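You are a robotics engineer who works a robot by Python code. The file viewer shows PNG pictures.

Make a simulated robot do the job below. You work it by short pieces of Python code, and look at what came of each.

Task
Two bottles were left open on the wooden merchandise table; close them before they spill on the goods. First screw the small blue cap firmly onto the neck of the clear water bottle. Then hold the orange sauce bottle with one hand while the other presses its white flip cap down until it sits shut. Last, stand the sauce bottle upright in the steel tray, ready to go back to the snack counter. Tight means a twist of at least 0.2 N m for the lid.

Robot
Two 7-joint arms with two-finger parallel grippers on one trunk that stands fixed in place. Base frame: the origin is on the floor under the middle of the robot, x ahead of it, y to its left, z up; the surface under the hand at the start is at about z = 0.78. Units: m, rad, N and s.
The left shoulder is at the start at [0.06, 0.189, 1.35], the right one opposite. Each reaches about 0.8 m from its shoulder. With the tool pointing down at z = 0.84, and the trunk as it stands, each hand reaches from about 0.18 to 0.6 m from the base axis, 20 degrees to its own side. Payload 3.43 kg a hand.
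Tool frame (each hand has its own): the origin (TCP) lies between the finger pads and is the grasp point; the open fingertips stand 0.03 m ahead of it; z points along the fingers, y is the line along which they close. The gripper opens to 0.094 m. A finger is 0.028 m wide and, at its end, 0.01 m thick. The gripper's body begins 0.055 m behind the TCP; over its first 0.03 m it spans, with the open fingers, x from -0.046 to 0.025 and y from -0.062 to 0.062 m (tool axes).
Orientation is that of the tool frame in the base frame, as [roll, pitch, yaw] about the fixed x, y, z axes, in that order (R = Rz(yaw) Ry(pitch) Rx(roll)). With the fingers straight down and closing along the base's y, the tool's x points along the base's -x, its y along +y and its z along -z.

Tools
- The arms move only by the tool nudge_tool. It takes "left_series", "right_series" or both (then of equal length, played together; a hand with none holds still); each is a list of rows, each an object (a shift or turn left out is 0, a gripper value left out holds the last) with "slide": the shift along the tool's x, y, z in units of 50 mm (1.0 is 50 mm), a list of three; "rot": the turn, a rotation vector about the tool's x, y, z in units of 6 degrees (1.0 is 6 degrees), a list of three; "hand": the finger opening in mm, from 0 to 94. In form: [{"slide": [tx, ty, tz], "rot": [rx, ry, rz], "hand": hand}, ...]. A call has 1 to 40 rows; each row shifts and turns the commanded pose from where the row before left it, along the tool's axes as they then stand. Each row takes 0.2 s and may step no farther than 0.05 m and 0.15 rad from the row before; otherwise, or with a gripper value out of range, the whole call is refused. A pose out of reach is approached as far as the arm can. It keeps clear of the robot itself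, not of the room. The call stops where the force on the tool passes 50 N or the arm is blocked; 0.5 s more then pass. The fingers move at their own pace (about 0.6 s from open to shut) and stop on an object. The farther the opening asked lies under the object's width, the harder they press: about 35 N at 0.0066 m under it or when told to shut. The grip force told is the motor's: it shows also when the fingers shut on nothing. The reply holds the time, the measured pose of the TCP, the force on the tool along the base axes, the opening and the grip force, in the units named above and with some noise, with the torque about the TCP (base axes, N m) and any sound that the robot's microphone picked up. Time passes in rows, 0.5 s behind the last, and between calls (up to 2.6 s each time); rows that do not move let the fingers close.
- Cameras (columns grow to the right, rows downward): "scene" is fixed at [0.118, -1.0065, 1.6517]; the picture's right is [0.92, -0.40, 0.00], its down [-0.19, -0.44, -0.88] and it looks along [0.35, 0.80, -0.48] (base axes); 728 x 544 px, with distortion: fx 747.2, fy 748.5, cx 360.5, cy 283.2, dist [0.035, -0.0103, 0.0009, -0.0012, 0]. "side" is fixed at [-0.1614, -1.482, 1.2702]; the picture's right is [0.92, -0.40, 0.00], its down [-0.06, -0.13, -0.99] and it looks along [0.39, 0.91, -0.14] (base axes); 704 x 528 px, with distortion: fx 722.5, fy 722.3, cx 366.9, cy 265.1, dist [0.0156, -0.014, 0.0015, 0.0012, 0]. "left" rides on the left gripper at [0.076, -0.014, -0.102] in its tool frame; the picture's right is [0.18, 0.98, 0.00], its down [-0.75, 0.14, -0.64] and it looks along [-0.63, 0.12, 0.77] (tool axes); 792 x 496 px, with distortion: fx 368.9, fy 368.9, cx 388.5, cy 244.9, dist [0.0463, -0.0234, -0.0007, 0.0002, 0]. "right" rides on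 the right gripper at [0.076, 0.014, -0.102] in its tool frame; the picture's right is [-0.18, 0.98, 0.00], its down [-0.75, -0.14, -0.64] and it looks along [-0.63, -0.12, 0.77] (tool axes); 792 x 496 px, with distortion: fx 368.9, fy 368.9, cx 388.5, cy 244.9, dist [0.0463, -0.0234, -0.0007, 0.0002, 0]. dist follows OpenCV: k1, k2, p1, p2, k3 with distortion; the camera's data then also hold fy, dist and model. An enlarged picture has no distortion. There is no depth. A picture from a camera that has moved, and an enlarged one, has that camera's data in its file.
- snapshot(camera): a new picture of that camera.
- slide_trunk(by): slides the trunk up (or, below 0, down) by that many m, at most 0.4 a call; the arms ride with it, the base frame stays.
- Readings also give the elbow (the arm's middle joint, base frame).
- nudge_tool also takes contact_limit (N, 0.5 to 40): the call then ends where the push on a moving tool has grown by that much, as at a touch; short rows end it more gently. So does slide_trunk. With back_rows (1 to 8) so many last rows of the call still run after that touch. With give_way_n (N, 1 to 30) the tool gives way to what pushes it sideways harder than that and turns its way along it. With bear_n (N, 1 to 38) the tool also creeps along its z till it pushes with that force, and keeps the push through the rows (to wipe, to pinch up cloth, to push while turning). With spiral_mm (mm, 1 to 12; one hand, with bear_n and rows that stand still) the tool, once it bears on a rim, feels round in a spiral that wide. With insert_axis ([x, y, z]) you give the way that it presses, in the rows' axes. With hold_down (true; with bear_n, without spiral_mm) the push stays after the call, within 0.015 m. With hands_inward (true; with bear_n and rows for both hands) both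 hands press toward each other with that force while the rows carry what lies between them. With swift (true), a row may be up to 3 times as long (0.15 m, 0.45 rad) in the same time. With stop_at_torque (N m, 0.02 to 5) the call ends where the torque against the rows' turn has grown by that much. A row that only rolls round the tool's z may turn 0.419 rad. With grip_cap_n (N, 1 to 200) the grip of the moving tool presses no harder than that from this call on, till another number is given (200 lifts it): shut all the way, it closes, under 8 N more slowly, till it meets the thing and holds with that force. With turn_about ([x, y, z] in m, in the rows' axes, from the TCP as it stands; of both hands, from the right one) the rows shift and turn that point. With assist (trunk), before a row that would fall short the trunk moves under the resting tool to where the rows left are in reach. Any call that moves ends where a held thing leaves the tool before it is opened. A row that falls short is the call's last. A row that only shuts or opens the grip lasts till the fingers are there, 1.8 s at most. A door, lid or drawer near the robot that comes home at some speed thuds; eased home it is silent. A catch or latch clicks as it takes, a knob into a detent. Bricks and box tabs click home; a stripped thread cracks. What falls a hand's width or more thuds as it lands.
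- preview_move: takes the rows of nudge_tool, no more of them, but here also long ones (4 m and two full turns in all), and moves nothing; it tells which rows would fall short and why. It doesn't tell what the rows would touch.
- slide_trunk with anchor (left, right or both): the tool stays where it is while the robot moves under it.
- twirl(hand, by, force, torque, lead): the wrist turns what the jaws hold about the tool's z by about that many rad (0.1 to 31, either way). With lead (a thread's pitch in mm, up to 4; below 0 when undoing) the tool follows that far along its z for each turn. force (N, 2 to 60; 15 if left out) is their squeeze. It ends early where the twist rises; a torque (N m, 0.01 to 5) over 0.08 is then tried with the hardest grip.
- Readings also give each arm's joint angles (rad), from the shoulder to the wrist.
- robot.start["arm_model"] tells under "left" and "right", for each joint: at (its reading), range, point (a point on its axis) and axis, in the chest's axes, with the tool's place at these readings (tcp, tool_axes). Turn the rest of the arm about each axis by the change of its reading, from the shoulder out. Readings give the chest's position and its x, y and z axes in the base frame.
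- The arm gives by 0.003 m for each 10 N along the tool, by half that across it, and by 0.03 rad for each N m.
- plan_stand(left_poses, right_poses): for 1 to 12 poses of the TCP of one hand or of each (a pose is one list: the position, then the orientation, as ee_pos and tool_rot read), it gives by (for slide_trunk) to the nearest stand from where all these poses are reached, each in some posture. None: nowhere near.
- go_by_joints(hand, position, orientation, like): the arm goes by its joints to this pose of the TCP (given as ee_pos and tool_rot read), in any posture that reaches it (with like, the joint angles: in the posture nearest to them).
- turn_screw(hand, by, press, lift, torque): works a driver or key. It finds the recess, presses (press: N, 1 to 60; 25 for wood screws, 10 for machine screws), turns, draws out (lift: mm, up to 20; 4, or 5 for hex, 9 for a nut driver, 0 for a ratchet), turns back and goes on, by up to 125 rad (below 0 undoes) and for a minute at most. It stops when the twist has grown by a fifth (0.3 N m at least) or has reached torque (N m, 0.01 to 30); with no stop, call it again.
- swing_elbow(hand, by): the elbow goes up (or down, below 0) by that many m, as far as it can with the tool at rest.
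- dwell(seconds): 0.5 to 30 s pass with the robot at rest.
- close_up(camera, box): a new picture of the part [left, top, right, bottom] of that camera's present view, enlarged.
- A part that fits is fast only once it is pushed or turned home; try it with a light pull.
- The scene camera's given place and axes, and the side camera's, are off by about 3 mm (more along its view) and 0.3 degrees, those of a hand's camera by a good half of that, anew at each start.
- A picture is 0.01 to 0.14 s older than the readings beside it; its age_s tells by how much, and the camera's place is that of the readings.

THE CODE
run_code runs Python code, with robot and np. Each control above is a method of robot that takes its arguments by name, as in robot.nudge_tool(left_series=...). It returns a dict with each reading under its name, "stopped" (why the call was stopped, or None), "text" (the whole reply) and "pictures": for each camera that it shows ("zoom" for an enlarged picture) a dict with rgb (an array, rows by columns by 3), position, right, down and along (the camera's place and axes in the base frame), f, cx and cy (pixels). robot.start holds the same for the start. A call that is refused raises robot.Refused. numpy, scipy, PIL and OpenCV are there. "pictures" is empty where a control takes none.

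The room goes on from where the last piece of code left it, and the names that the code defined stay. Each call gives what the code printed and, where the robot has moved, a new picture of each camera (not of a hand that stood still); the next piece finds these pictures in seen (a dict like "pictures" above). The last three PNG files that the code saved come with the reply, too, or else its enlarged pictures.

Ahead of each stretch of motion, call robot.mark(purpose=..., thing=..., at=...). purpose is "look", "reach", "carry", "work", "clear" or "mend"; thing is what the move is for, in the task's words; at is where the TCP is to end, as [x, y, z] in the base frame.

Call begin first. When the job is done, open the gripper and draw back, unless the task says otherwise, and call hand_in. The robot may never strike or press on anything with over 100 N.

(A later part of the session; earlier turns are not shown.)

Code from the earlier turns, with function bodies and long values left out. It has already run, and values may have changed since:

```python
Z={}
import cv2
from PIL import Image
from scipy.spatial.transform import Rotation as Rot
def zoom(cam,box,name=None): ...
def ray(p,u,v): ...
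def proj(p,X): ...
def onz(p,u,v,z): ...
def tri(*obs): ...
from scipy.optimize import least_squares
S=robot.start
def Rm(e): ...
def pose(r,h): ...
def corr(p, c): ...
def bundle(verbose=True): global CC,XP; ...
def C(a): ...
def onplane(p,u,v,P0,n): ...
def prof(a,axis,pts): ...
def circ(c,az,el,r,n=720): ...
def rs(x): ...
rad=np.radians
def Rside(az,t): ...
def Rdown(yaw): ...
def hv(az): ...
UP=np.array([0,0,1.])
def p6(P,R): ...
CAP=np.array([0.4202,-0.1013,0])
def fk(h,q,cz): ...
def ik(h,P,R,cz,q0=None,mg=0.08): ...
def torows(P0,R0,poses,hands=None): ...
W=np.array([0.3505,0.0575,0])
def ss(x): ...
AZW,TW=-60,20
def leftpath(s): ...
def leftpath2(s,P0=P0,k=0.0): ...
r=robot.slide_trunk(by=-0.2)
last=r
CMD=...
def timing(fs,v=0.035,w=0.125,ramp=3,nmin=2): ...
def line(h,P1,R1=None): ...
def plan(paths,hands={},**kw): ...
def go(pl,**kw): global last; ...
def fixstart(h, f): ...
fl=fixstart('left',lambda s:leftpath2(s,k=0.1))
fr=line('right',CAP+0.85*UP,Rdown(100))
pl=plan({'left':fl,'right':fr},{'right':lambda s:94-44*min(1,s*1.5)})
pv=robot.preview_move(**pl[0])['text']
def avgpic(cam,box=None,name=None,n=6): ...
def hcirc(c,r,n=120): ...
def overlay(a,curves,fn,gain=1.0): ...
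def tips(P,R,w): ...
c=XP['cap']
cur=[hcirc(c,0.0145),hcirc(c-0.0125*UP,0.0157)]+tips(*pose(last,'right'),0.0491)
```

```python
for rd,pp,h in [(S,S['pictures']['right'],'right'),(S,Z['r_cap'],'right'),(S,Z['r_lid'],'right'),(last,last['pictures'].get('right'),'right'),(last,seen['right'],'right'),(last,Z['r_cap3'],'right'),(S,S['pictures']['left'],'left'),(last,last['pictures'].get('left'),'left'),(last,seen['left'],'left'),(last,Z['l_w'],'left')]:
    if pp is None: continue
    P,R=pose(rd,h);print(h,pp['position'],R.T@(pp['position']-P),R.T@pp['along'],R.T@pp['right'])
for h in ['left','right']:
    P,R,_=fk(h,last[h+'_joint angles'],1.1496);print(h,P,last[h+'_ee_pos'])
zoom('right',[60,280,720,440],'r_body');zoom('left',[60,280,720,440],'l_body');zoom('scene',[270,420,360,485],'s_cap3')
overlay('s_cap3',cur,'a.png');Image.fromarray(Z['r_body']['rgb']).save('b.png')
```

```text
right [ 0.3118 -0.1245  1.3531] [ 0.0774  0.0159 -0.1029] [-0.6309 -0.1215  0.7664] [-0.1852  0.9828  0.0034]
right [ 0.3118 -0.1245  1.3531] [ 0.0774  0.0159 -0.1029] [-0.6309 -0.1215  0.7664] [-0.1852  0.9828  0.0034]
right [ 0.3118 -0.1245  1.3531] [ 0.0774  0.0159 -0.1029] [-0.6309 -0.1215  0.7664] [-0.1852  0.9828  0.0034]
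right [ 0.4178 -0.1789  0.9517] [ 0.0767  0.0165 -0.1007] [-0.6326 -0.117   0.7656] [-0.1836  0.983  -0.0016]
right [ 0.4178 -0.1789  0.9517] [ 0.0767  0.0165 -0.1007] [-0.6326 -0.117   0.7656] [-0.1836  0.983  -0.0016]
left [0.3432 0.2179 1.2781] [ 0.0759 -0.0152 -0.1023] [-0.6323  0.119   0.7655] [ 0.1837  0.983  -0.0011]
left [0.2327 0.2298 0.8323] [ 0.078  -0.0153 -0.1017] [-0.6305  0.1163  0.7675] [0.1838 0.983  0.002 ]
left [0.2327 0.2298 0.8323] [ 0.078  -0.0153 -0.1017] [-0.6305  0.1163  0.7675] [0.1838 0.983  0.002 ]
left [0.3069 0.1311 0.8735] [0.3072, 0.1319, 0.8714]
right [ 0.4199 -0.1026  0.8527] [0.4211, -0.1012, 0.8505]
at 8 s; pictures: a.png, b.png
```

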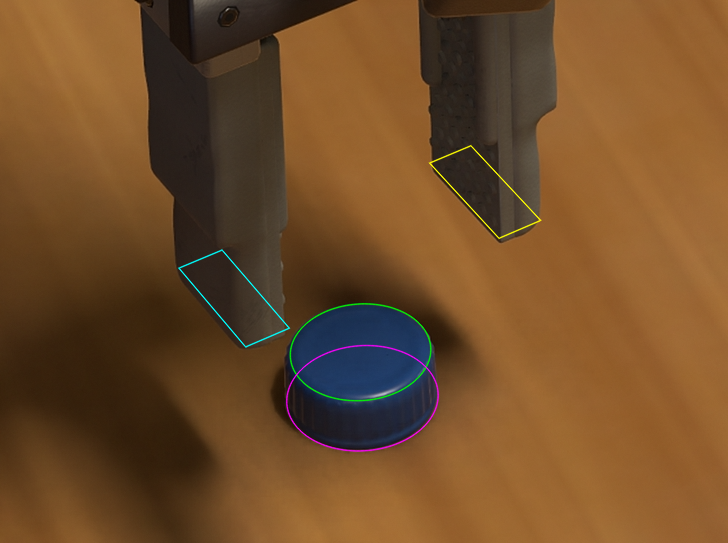

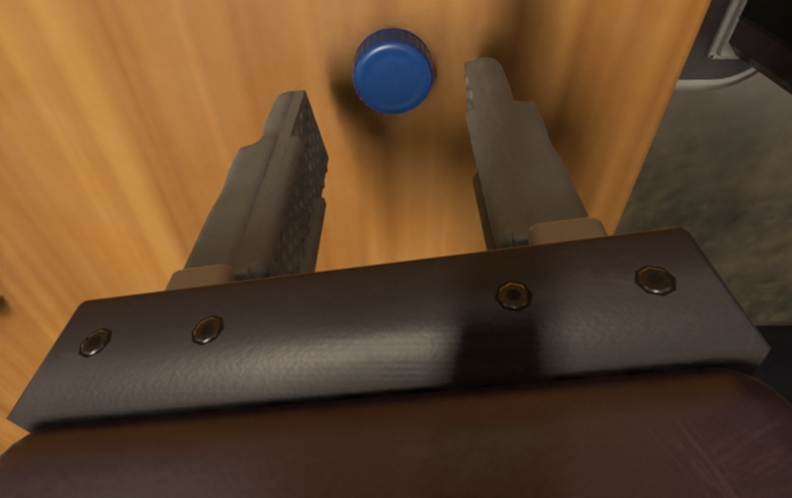

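```python
def nomcam(h):
    s=1 if h=='right' else -1
    al=np.array([-0.6315,-s*0.1183,0.7663]);al/=np.linalg.norm(al);ri=np.array([-s*0.1841,0.9829,0]);ri-=al*(ri@al);ri/=np.linalg.norm(ri)
    return dict(position=np.array([0.076,s*0.0143,-0.102]),along=al,right=ri,down=np.cross(al,ri))
HC={'right':np.zeros(6),'left':np.zeros(6)}
def T(p,h,c=None):
    q=dict(p);q.update(nomcam(h));return corr(q,HC[h] if c is None else c)
pr=S['pictures']['right'];plf=S['pictures']['left']
# params: screw x,z,ya,yb ; rail y ; tip corner x,z
def res(x):
    sx,sz,ya,yb,ry,tx,tz=x[12:]
    o=[x[:12]/([.003]*3+[.0017,.0017,.003]+[.003]*3+[.0017,.0017,.003]),[(sx-0.0245)/.001,(tx-.0135)/.0005,(tz-.0295)/.0005]]
    ob=[('right',pr,[sx,-ya,sz],(140.5,372)),('right',pr,[sx,-yb,sz],(234.5,361)),('right',pr,[sx,yb,sz],(486,332)),('right',pr,[sx,ya,sz],(604.5,320.5)),
        ('left',plf,[sx,-ya,sz],(159.5,326.5)),('left',plf,[sx,-yb,sz],(283,338.5)),('left',plf,[sx,yb,sz],(545,367)),('left',plf,[sx,ya,sz],(643.5,378)),
        ('right',pr,[tx,-.047,tz],(260.5,173.5)),('right',pr,[tx,.047,tz],(508.5,129.5)),('left',plf,[tx,-.047,tz],(264.5,128)),('left',plf,[tx,.047,tz],(518,172.5)),
        ('right',Z['r_cap3'],[tx,-.0246,tz],(150,276)),('right',Z['r_cap3'],[tx,.0246,tz],(581,199))]
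    for h,p,X,uv in ob:
        c=x[:6] if h=='right' else x[6:12]
        o.append((proj(T(p,h,c),np.array(X))[0]-uv)/p['f']*368.9/0.8)
    return np.concatenate(o)
s=least_squares(res,np.concatenate([np.zeros(12),[.0245,-.062,.042,.023,.05,.0135,.0295]]),x_scale=.001);print(s.x,s.fun.round(1))
HC={'right':s.x[:6],'left':s.x[6:12]}
for c_ in (np.zeros(6),HC['right']):
    X=onz(T(Z['r_cap3'],'right',c_),388,246,0.0587);P,R=pose(last,'right');print(X,P+R@X)
```

```text
[ 0.0003 -0.0007  0.0002  0.0009 -0.0008  0.0035 -0.0004 -0.0004  0.0019
 -0.0003 -0.0012  0.0059  0.0242 -0.0629  0.0385  0.0211  1.1654  0.0136
  0.0292] [ 0.1 -0.2  0.1  0.5 -0.5  1.2 -0.1 -0.1  0.6 -0.2 -0.7  2.  -0.3  0.3
 -0.6 -0.2  0.2  0.2 -0.1  0.2  0.5 -0.2 -0.6 -0.  -0.6  0.2 -0.1  0.3
  0.2 -0.2  0.6 -0.2 -0.7  0.3 -0.1  0.   0.4 -0.5 -0.5  0.7 -0.2 -0.7
  0.8]
[-0.0019 -0.0007  0.0587] [ 0.4215 -0.0996  0.7918]
[-0.002   0.0001  0.0587] [ 0.4207 -0.0996  0.7918]
at 8 s; pictures: none, as the robot has not moved
```

```python
CAPG=np.array([0.4200,-0.1003,0.8110]);WG=W-0.006*hv(AZW)+0.864*UP+np.array([0.0004,-0.0002,0])
pl=plan({'left':line('left',WG),'right':line('right',CAPG,Rot.from_rotvec([0.004,0,0]).as_matrix()@Rdown(100))},v=0.018,ramp=2)
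pl[0]['left_series']+=[{'hand':0}];pl[0]['right_series']+=[{'hand':0}]
pl[0]['left_series']+=[{},{}];pl[0]['right_series']+=[{},{}]
robot.mark(purpose='reach',thing='small blue cap (right hand) and clear water bottle (left hand)',at=[float(v) for v in CAPG])
r=go(pl,grip_cap_n=18)
```

```text
clock: 11.6
left_ee_pos: [0.3493, 0.0617, 0.8641]
left_tool_rot: [3.135, 1.22, 2.091]
left_contact_force: [-0.4, 0.4, 2.9]
left_mean force: [0.07, -0.26, 1.25]
left_ft_torque: [0.03, 0.0, 0.0]
left_gripper_width: 0.0675
left_finger_force: 17.0
left_joint angles: [0.202, 0.826, 0.902, 1.815, -1.141, -1.372, -0.393]
left_elbow: [0.3203, 0.2455, 1.199]
right_ee_pos: [0.4198, -0.1005, 0.8123]
right_tool_rot: [3.138, 0.0, -1.399]
right_contact_force: [0.2, -0.7, 0.3]
right_mean force: [-0.07, -0.24, 0.13]
right_ft_torque: [-0.01, -0.02, 0.05]
right_gripper_width: 0.0307
right_finger_force: 17.3
right_joint angles: [-0.239, 0.826, 0.417, 1.684, 0.002, 0.215, -1.503]
right_elbow: [0.3321, -0.1222, 1.2779]
left joints allow a turn about the tool's z of: [2.793, -3.491]
right joints allow a turn about the tool's z of: [4.538, -1.396]
trunk travel left (down, up): [-0.722, 0.268]
chest position: [0.0006, 0.0007, 1.1491]
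chest axes: [[1.0, 0.0, -0.0014], [0.0, 1.0, -0.0006], [0.0014, 0.0006, 1.0]]
stopped None
left err mm [ 1.4 -0.8  0.1] rot [ 0.0026 -0.0011  0.0028]
right err mm [-0.2 -0.2  1.3] rot [-0.0046  0.0035 -0.0027]
at 12 s; pictures: scene, right, left, side
```

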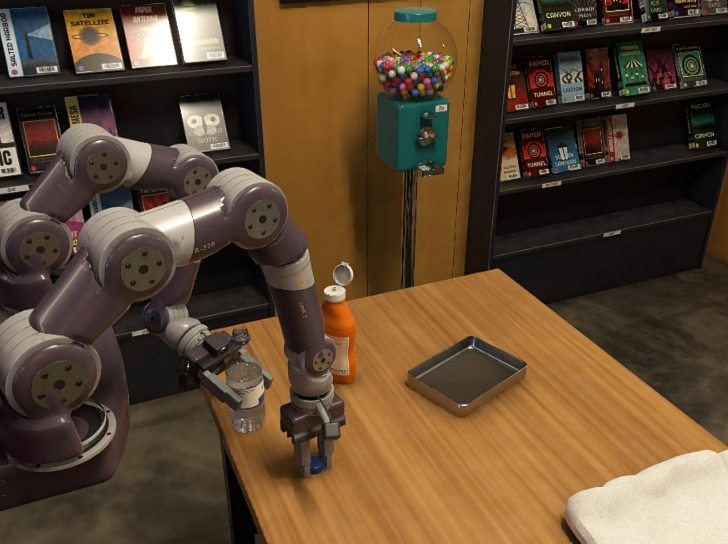

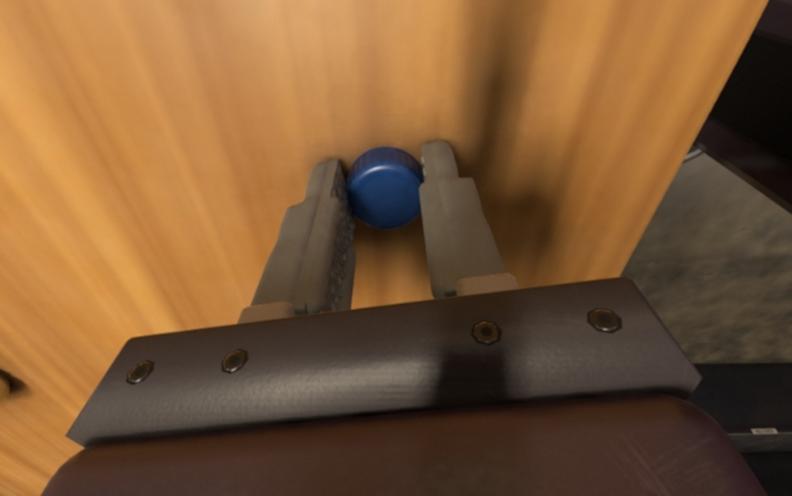

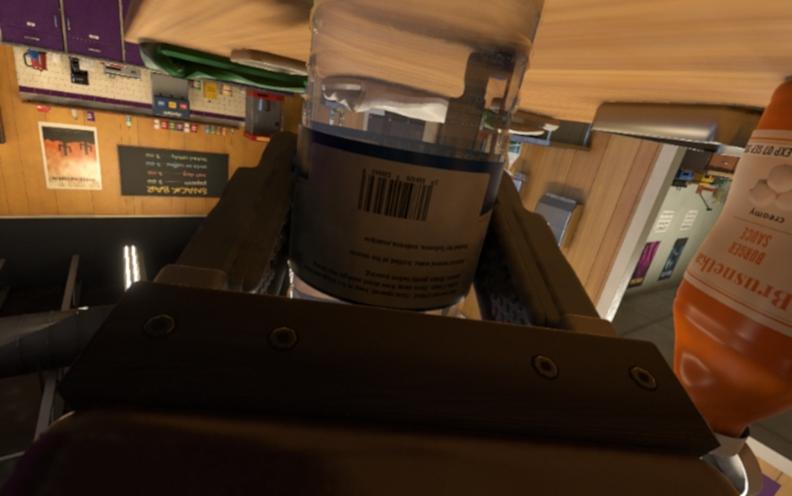

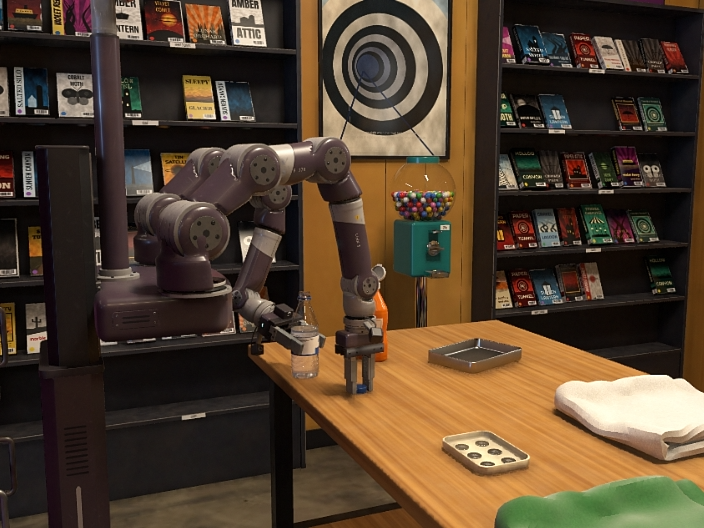

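```python
def overlayp(p,curves,fn,gain=1.0):
    im=np.clip(np.array(p['rgb']).astype(float)*gain,0,255).astype(np.uint8).copy()
    for i,cv_ in enumerate(curves):
        q=proj(p,cv_);cv2.polylines(im,[np.round(q*16).astype(np.int32)],False,[(0,255,0),(255,0,255),(0,255,255),(255,255,0)][i%4],1,cv2.LINE_AA,4)
    Image.fromarray(im).save(fn)
zoom('right',[290,125,490,250],'r_cap4');zoom('side',[275,280,335,322],'d_neck2');zoom('scene',[205,315,275,365],'s_neck2')
ct=np.array([0,0,0.0195])
overlayp(T(Z['r_cap4'],'right'),[hcirc(ct+0.001*UP,0.0153),hcirc(ct+0.0125*UP,0.0157)]+tips(np.zeros(3),np.eye(3),0.0307),'a.png',1.4)
nk=XP['neck']
for a,f in [('d_neck2','b.png'),('s_neck2','c.png')]: overlay(a,[hcirc(nk,0.0125)],f,1.3)
```

```text
at 12 s; pictures: a.png, b.png, c.png
```

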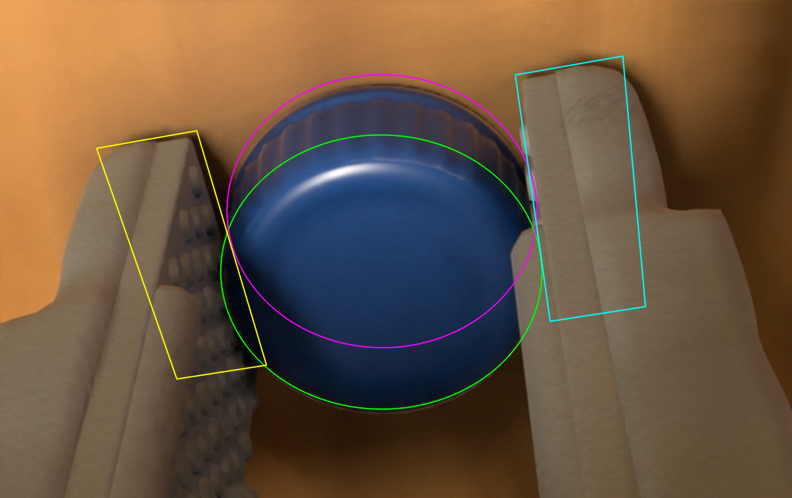

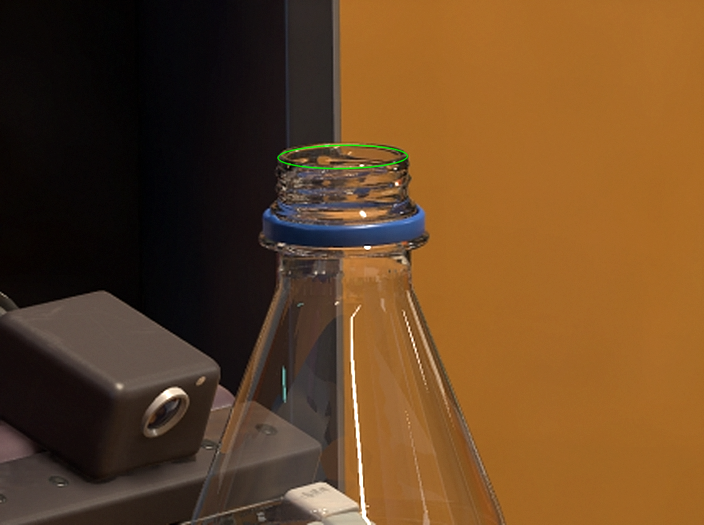

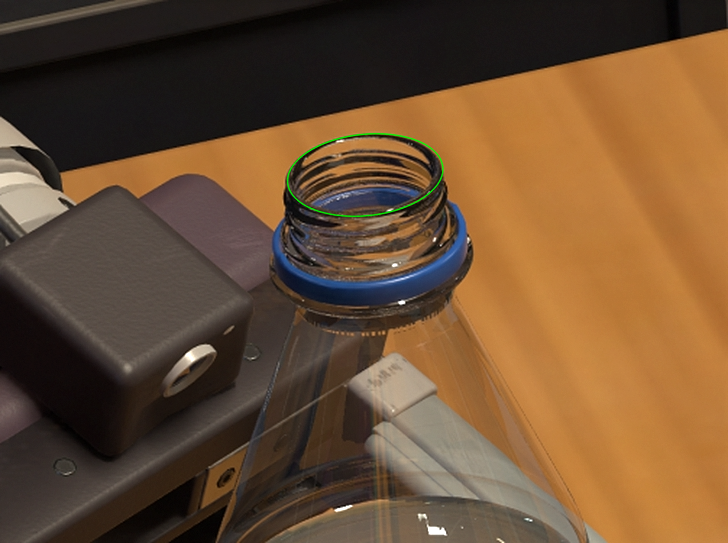

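```python
from math import comb
def bez(pts):
    pts=np.array(pts,float);n=len(pts)-1
    return lambda s:sum(comb(n,i)*s**i*(1-s)**(n-i)*pts[i] for i in range(n+1))
def curve(h,ctrl,R1=None,rs=lambda s:s):
    P0,R0=CMD[h];R1=R0 if R1 is None else R1;rv=Rot.from_matrix(R0.T@R1).as_rotvec();b=bez([P0]+list(ctrl))
    return lambda s:(b(s),R0@Rot.from_rotvec(rv*rs(s)).as_matrix())
HOV=W+1.024*UP
f=curve('right',[[0.42,-0.10,0.95],[0.375,0.0,1.085],HOV],Rdown(196),lambda s:np.clip((s-0.03)/0.94,0,1))
for s_ in np.linspace(0,1,11): p=f(s_)[0];print(p,round(np.hypot(*(p-W)[:2]),3))
pl=plan({'right':f},v=0.03,w=0.14);pv=robot.preview_move(**pl[0])['text'];print(len(pl[0]['right_series']),pv)
if 'every row' in pv:
    robot.mark(purpose='carry',thing='small blue cap',at=[float(v) for v in HOV])
    r=go(pl)
    zoom('right',[290,90,490,215],'r_h');zoom('side',[270,262,340,315],'d_h');zoom('scene',[200,295,280,355],'s_h')
    P,R=pose(r,'right');cb=P+R@[-0.0007,0,0.0322]
    cur=[hcirc(nk,0.0125),hcirc(cb,0.0157)]+tips(P,R,0.0307)
    overlay('d_h',cur,'b.png',1.3);overlay('s_h',cur,'c.png',1.3)
    overlayp(T(Z['r_h'],'right'),[(c_-P)@R for c_ in [hcirc(nk,0.0125),hcirc(cb,0.0157),hcirc(nk-0.0135*UP,0.0158)]],'a.png',1.3)
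```

```text
[ 0.42   -0.1003  0.811 ] 0.172
[ 0.4187 -0.0974  0.8524] 0.169
[ 0.4151 -0.0893  0.8924] 0.16
[ 0.4096 -0.077   0.9298] 0.147
[ 0.4026 -0.0612  0.9636] 0.13
[ 0.3944 -0.0429  0.9925] 0.11
[ 0.3855 -0.0228  1.0154] 0.088
[ 0.3763 -0.0019  1.0312] 0.065
[0.3671 0.019  1.0386] 0.042
[0.3584 0.0391 1.0366] 0.02
[0.3505 0.0575 1.024 ] 0.0
16 every row is in reach
clock: 15.4
left_ee_pos: [0.3494, 0.0617, 0.8641]
left_tool_rot: [3.137, 1.22, 2.091]
left_contact_force: [-1.4, 0.4, 2.7]
left_ft_torque: [-0.02, -0.06, 0.0]
left_gripper_width: 0.0668
left_finger_force: 16.8
left_joint angles: [0.202, 0.826, 0.901, 1.815, -1.141, -1.37, -0.389]
left_elbow: [0.3203, 0.2455, 1.199]
right_ee_pos: [0.351, 0.0582, 1.0241]
right_tool_rot: [3.138, -0.001, 0.278]
right_contact_force: [-0.1, -1.1, 0.7]
right_ft_torque: [0.02, -0.07, -0.01]
right_gripper_width: 0.0307
right_finger_force: 17.2
right_joint angles: [-0.707, 0.368, 0.227, 1.826, -0.002, 0.719, -2.712]
right_elbow: [0.1915, -0.0752, 1.4067]
right joints allow a turn about the tool's z of: [5.585, -0.175]
trunk travel left (down, up): [-0.722, 0.268]
chest position: [0.0001, 0.0008, 1.1491]
chest axes: [[1.0, 0.0, -0.001], [0.0, 1.0, -0.0007], [0.001, 0.0007, 1.0]]
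stopped None
right err mm [0.5 0.7 0.1] rot [-0.0032 -0.0019 -0.0013]
at 15 s; pictures: scene, right, side, b.png, c.png, a.png
```

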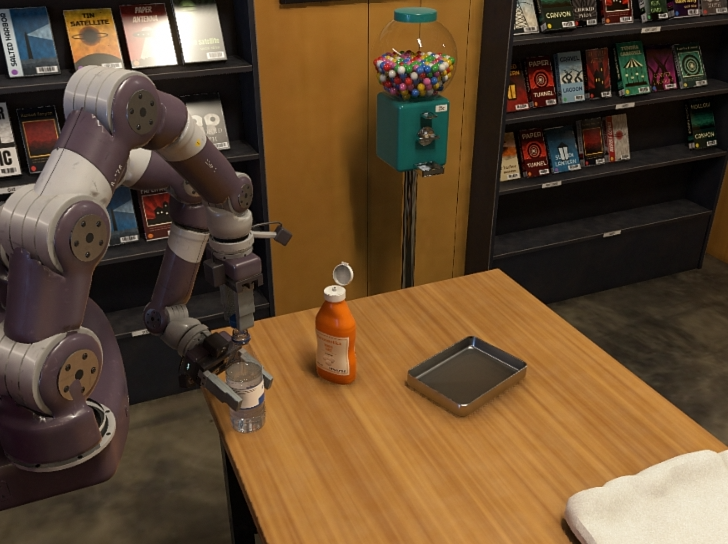

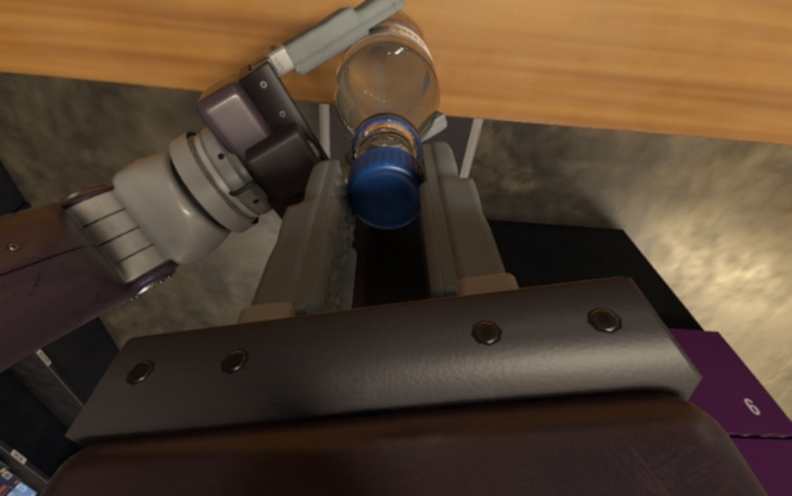

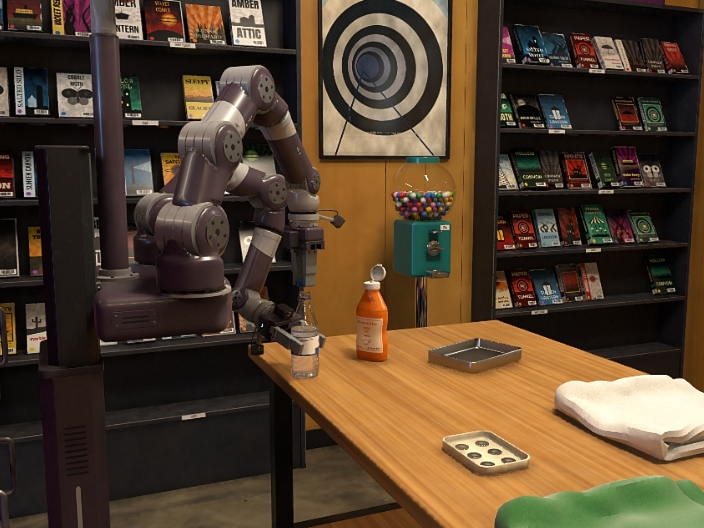

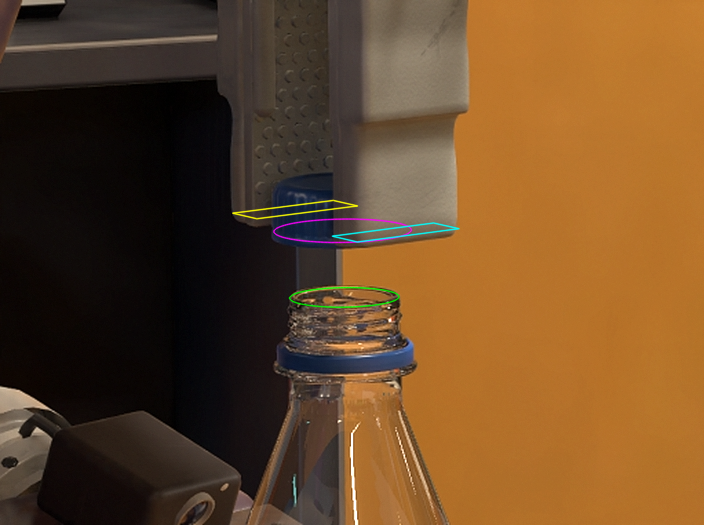

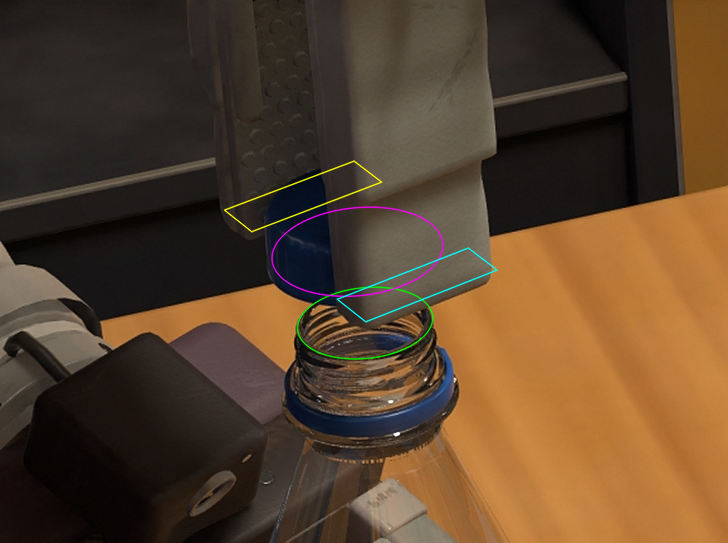

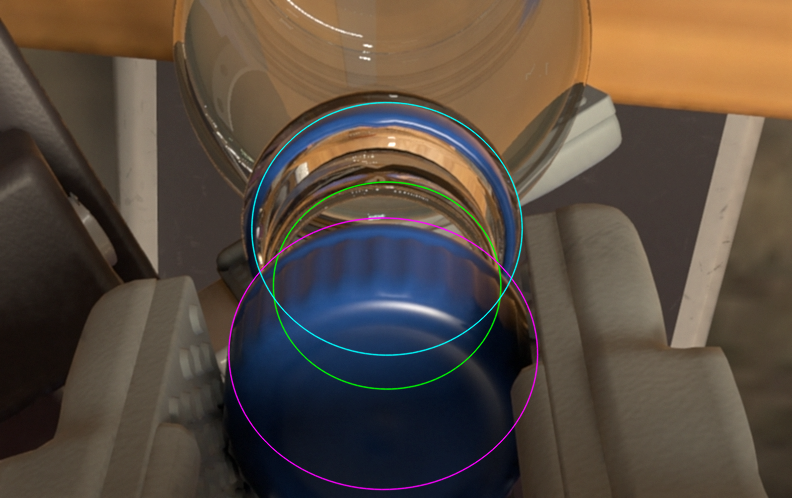

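```python
P0_,R0_=CMD['right'];Rn=Rot.from_rotvec([0.002,0.001,0]).as_matrix()@R0_
base=P0_+0.0009*R0_[:,0]
dzs=np.cumsum([0.003,0.004,0.004,0.003,0.002]+[0.0012]*9)
ps=[(P0_+(base-P0_)*min(1,(i+1)/2)-d*UP,Rn) for i,d in enumerate(dzs)]
robot.mark(purpose='carry',thing='small blue cap',at=[float(v) for v in base-0.021*UP])
r=go(({'right_series':torows(P0_,R0_,ps,[0]*len(ps))},{'right':ps[-1]}),contact_limit=4,grip_cap_n=200)
zoom('side',[270,262,340,315],'d_h2');zoom('scene',[200,295,280,355],'s_h2');zoom('right',[290,110,490,235],'r_h2')
```

```text
clock: 17.8
left_ee_pos: [0.3498, 0.0618, 0.8641]
left_tool_rot: [3.135, 1.219, 2.091]
left_contact_force: [-1.3, 0.6, 1.1]
left_ft_torque: [0.01, -0.08, 0.0]
left_gripper_width: 0.0668
left_finger_force: 17.4
left_joint angles: [0.201, 0.824, 0.901, 1.817, -1.14, -1.368, -0.389]
left_elbow: [0.325, 0.242, 1.1991]
right_ee_pos: [0.3509, 0.0577, 1.0023]
right_tool_rot: [3.14, 0.001, 0.276]
right_contact_force: [0.8, -0.4, -0.3]
right_ft_torque: [0.07, 0.07, 0.04]
right_gripper_width: 0.0303
right_finger_force: 33.9
right_joint angles: [-0.703, 0.401, 0.253, 1.822, 0.0, 0.667, -2.717]
right_elbow: [0.2001, -0.0673, 1.4019]
right joints allow a turn about the tool's z of: [5.585, -0.175]
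trunk travel left (down, up): [-0.721, 0.269]
chest position: [0.0005, 0.001, 1.149]
chest axes: [[1.0, 0.0, -0.0014], [0.0, 1.0, -0.0009], [0.0014, 0.0009, 1.0]]
stopped in row 10 (right hand): the force on the tool changed by as much as was asked; the commanded pose now lies on the row's line, as far along as the tool got
stopped stopped in row 10 (right hand): the force on the tool changed by as much as was asked; the commanded pose now lies on the row's line, as far along as the tool got
right err mm [-0.5 -0.   5.1] rot [-0.0038 -0.0005 -0.0033]
at 18 s; pictures: scene, right, side, 085_zoom.png, 086_zoom.png, 087_zoom.png
```

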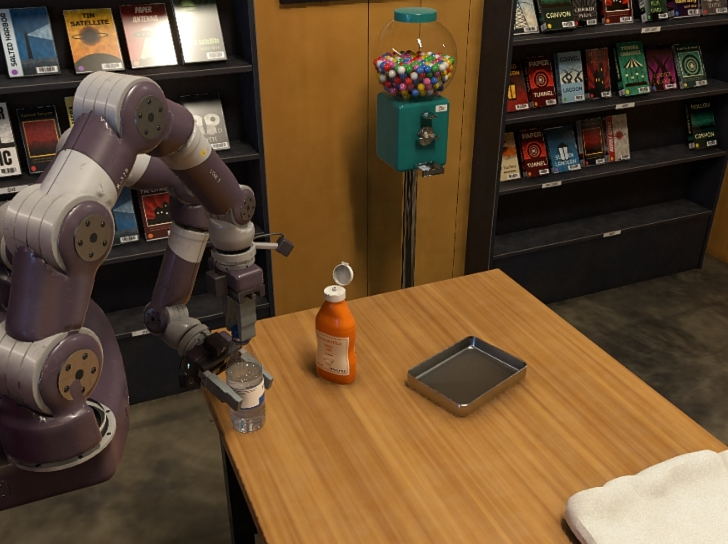

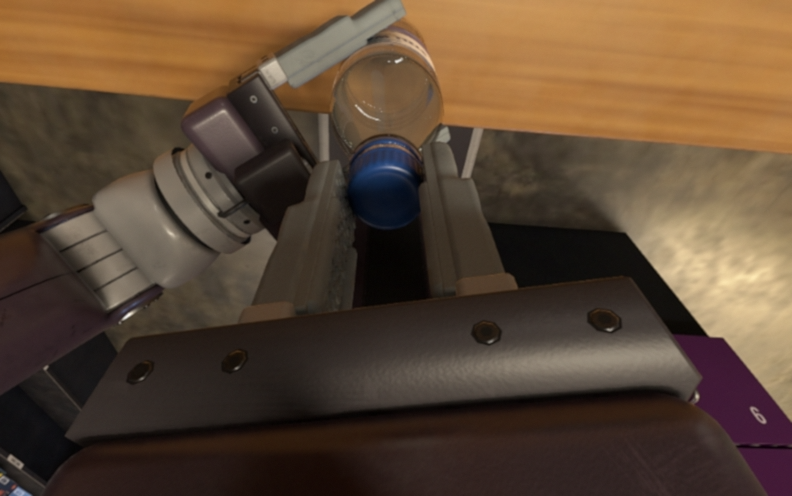

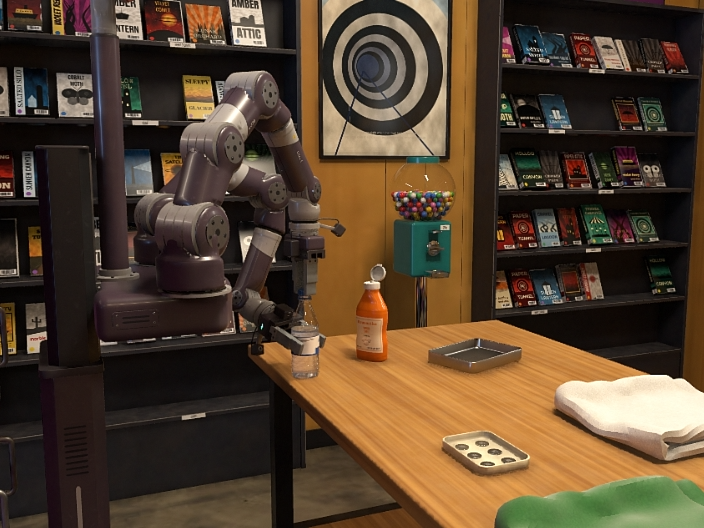

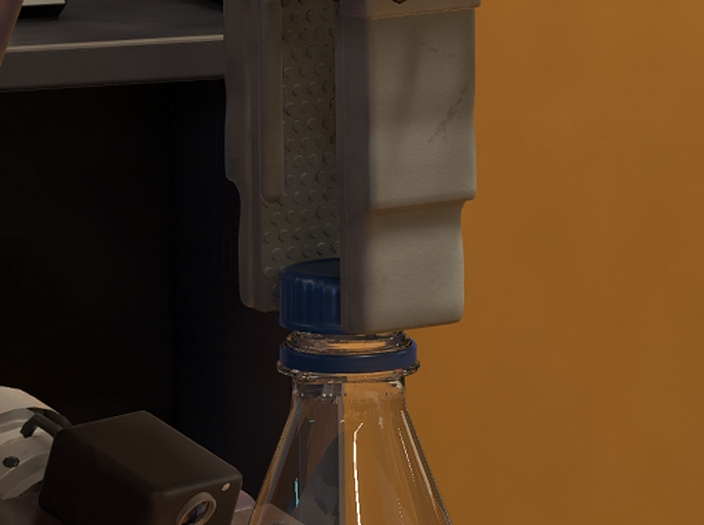

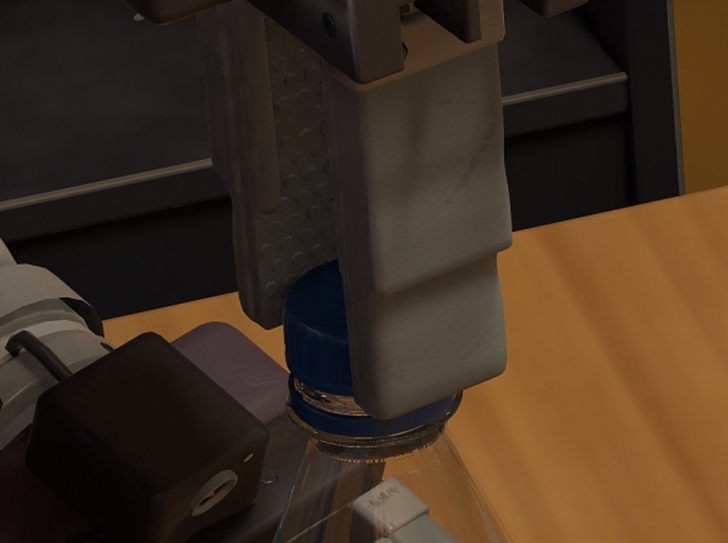

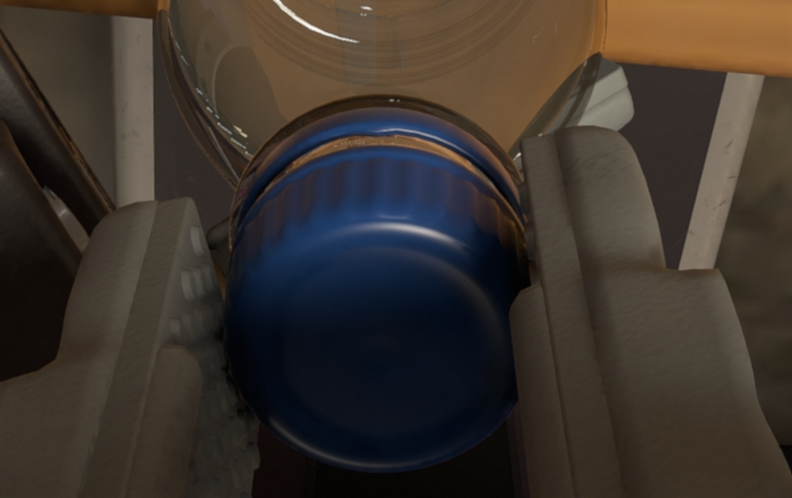

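```python
steps=[0.08,0.16]+[0.25]*14+[0.2,0.16]+[0.125]*10+[0.07]
print(sum(steps),len(steps))
rows=[{'rot':[0,0,float(a/rad(6))]} for a in steps]
rows[0]['slide']=[-0.0004/0.05,0,0]
robot.mark(purpose='work',thing='small blue cap',at=[0.3505,0.0575,0.999])
r=robot.nudge_tool(right_series=rows,bear_n=5,stop_at_torque=0.35,turn_about=[-0.0008,0,0.03]);last=r;print(r['text'])
zoom('side',[270,262,340,315],'d_h3');zoom('scene',[200,295,280,355],'s_h3');zoom('right',[290,110,490,235],'r_h3')
```

```text
5.42 29
clock: 23.2
left_ee_pos: [0.3498, 0.0622, 0.8643]
left_tool_rot: [3.138, 1.216, 2.092]
left_contact_force: [0.2, 0.5, -0.8]
left_ft_torque: [0.05, 0.02, 0.18]
left_gripper_width: 0.0669
left_finger_force: 16.4
left_joint angles: [0.202, 0.824, 0.899, 1.815, -1.143, -1.365, -0.386]
left_elbow: [0.3213, 0.2412, 1.1994]
right_ee_pos: [0.3512, 0.0571, 0.9994]
right_tool_rot: [-3.14, -0.001, 1.917]
right_contact_force: [0.7, 0.6, -0.8]
right_ft_torque: [-0.01, -0.05, -0.2]
right_gripper_width: 0.0303
right_finger_force: 33.7
right_joint angles: [-0.703, 0.379, 0.305, 1.796, 0.003, 0.66, 1.923]
right_elbow: [0.2031, -0.0679, 1.4004]
right joints allow a turn about the tool's z of: [1.047, -4.887]
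trunk travel left (down, up): [-0.721, 0.269]
chest position: [0.0005, 0.001, 1.1489]
chest axes: [[1.0, 0.0, -0.0014], [0.0, 1.0, -0.0008], [0.0014, 0.0008, 1.0]]
stopped in row 23 (right hand): the torque grew by the amount asked; the commanded pose is now the measured one
at 23 s; pictures: scene, right, side, 090_zoom.png, 091_zoom.png, 092_zoom.png
```

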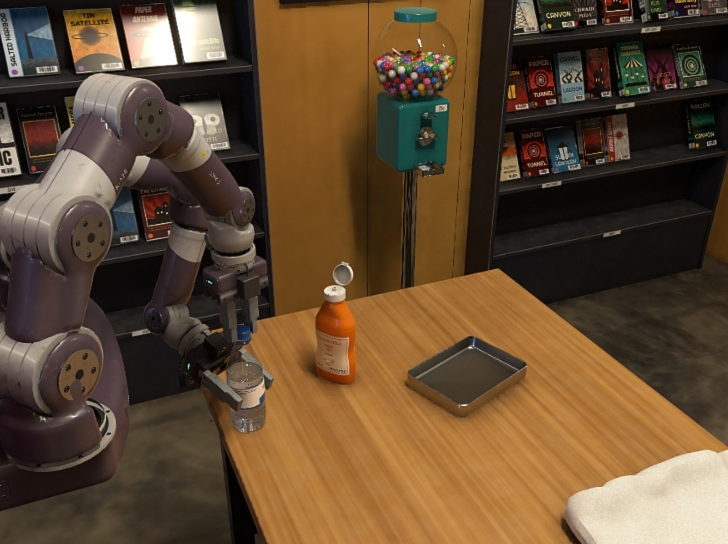

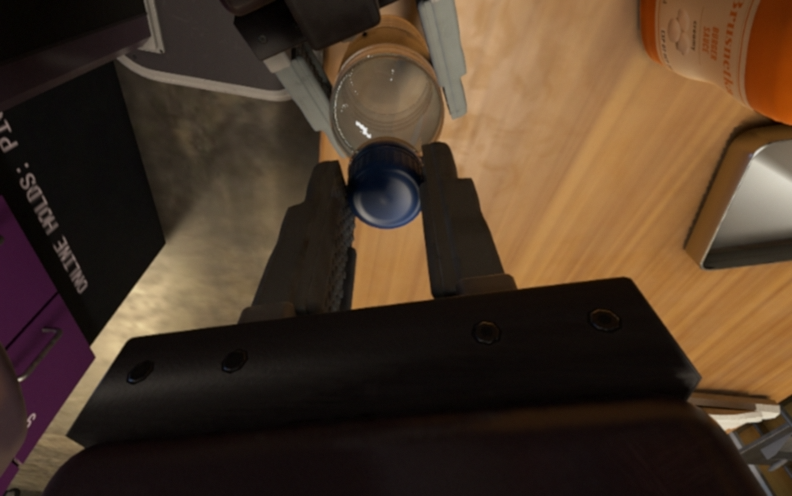

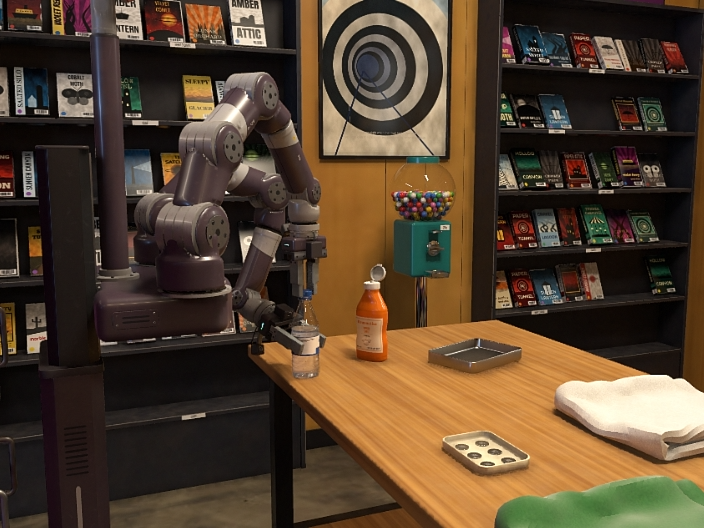

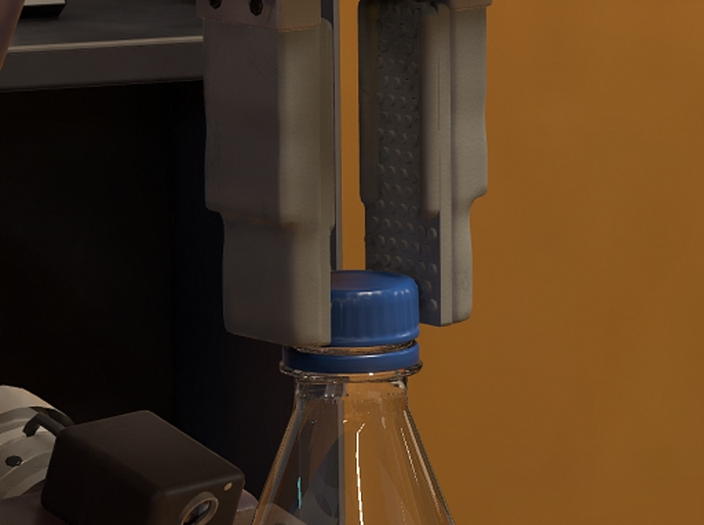

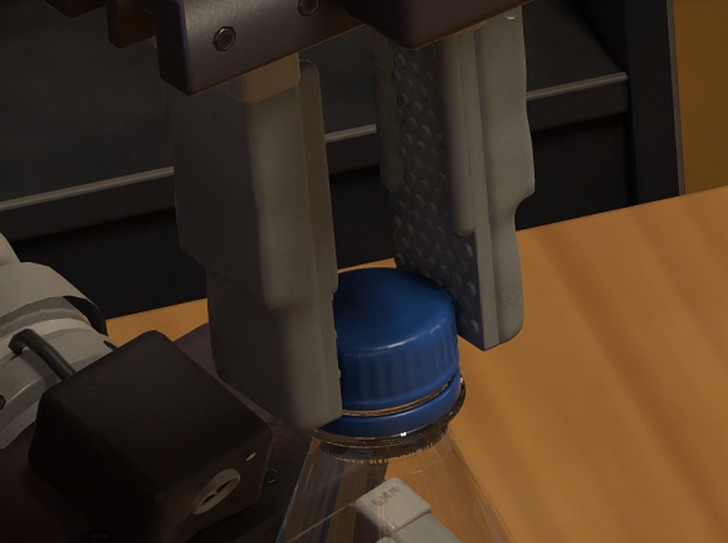

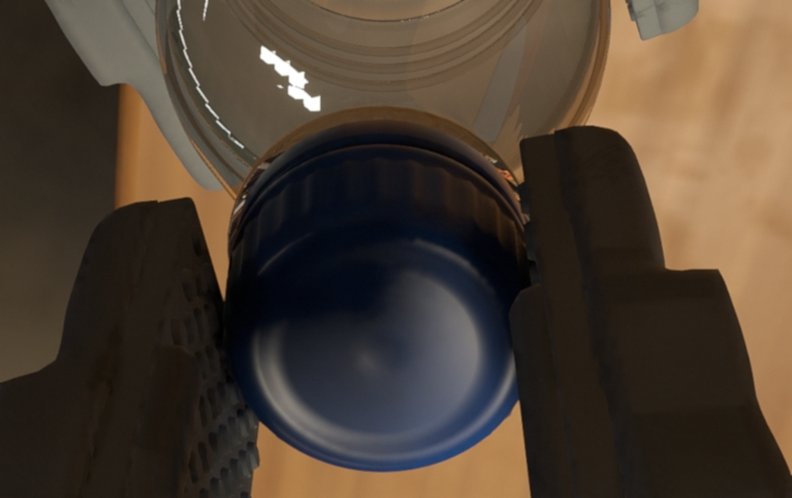

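```python
p=robot.snapshot(camera='left')['pictures']['left'];Z['l_w3']=p
Image.fromarray(p['rgb']).save('a.png')
```

```text
at 23 s; pictures: a.png
```

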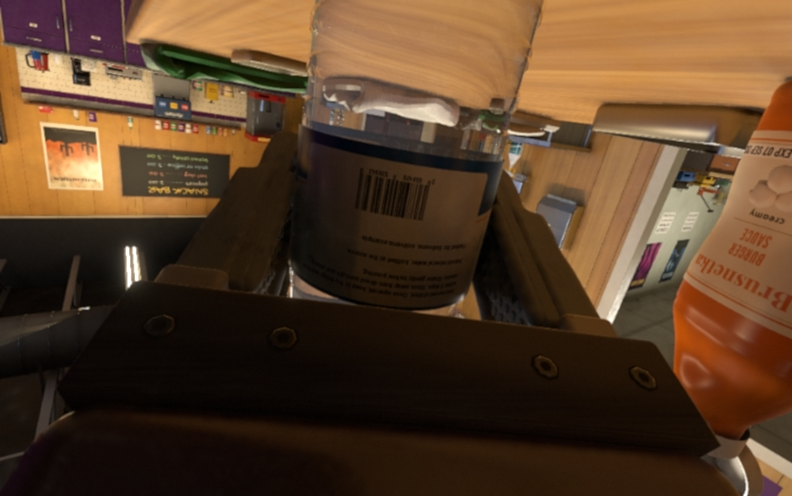

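```python
rows=[{'rot':[0,0,float(a/rad(6))]} for a in [0.009,0.009,0.009]]+[{},{}]
r=robot.nudge_tool(right_series=rows,stop_at_torque=0.7,turn_about=[-0.0008,0,0.03]);last=r;print(r['text'])
```

```text
clock: 24.3
left_ee_pos: [0.3497, 0.062, 0.8643]
left_tool_rot: [3.139, 1.221, 2.083]
left_contact_force: [-1.5, 1.4, -0.2]
left_mean force: [-0.84, 0.35, -0.24]
left_ft_torque: [-0.06, 0.01, -0.04]
left_gripper_width: 0.0669
left_finger_force: 16.1
left_joint angles: [0.204, 0.826, 0.897, 1.813, -1.152, -1.363, -0.384]
left_elbow: [0.3213, 0.2412, 1.1994]
right_ee_pos: [0.3509, 0.0574, 0.9994]
right_tool_rot: [3.14, -0.001, 1.907]
right_contact_force: [0.1, -0.6, -1.2]
right_mean force: [0.58, -0.98, -1.02]
right_ft_torque: [-0.01, -0.04, -0.02]
right_gripper_width: 0.0303
right_finger_force: 34.2
right_joint angles: [-0.705, 0.379, 0.305, 1.794, 0.0, 0.661, 1.939]
right_elbow: [0.2019, -0.0683, 1.3988]
right joints allow a turn about the tool's z of: [1.047, -4.887]
trunk travel left (down, up): [-0.721, 0.269]
chest position: [0.0006, 0.0009, 1.149]
chest axes: [[1.0, 0.0, -0.0015], [0.0, 1.0, -0.0008], [0.0015, 0.0008, 1.0]]
at 24 s; pictures: scene, side
```

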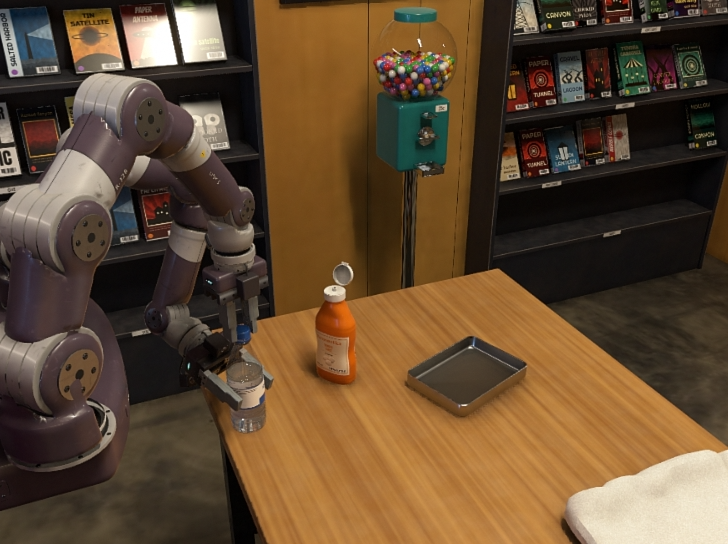

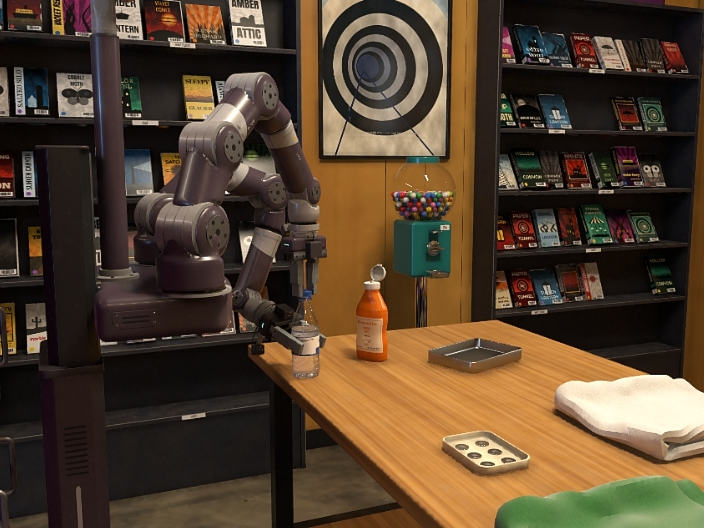

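```python
rows=[{'rot':[0,0,float(0.014/rad(6))]} for a in range(24)]
r=robot.nudge_tool(right_series=rows,stop_at_torque=0.4,turn_about=[-0.0008,0,0.03]);last=r;print(r['text'])
p=robot.snapshot(camera='left')['pictures']['left'];Image.fromarray(p['rgb']).save('a.png')
Image.fromarray(zoom('side',[270,262,340,315],'d_h4')['rgb']).save('b.png');Image.fromarray(zoom('right',[290,110,490,235],'r_h4')['rgb']).save('c.png')
```

```text
clock: 27.4
left_ee_pos: [0.3499, 0.0619, 0.8644]
left_tool_rot: [3.135, 1.217, 2.063]
left_contact_force: [-1.0, 1.6, 0.0]
left_ft_torque: [0.05, -0.06, -0.19]
left_gripper_width: 0.0669
left_finger_force: 16.5
left_joint angles: [0.208, 0.826, 0.888, 1.808, -1.173, -1.349, -0.379]
left_elbow: [0.3208, 0.2452, 1.2014]
right_ee_pos: [0.3507, 0.0573, 0.9994]
right_tool_rot: [-3.141, -0.002, 1.815]
right_contact_force: [1.2, -1.3, -1.0]
right_ft_torque: [-0.01, -0.01, 0.15]
right_gripper_width: 0.0303
right_finger_force: 33.2
right_joint angles: [-0.703, 0.377, 0.307, 1.796, 0.003, 0.658, 2.028]
right_elbow: [0.2002, -0.0691, 1.3979]
right joints allow a turn about the tool's z of: [0.873, -4.887]
trunk travel left (down, up): [-0.721, 0.269]
chest position: [0.0005, 0.0011, 1.149]
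chest axes: [[1.0, 0.0, -0.0014], [0.0, 1.0, -0.0009], [0.0014, 0.0009, 1.0]]
stopped in row 8 (right hand): the torque grew by the amount asked; the commanded pose is now the measured one
at 27 s; pictures: scene, right, side, a.png, b.png, c.png
```

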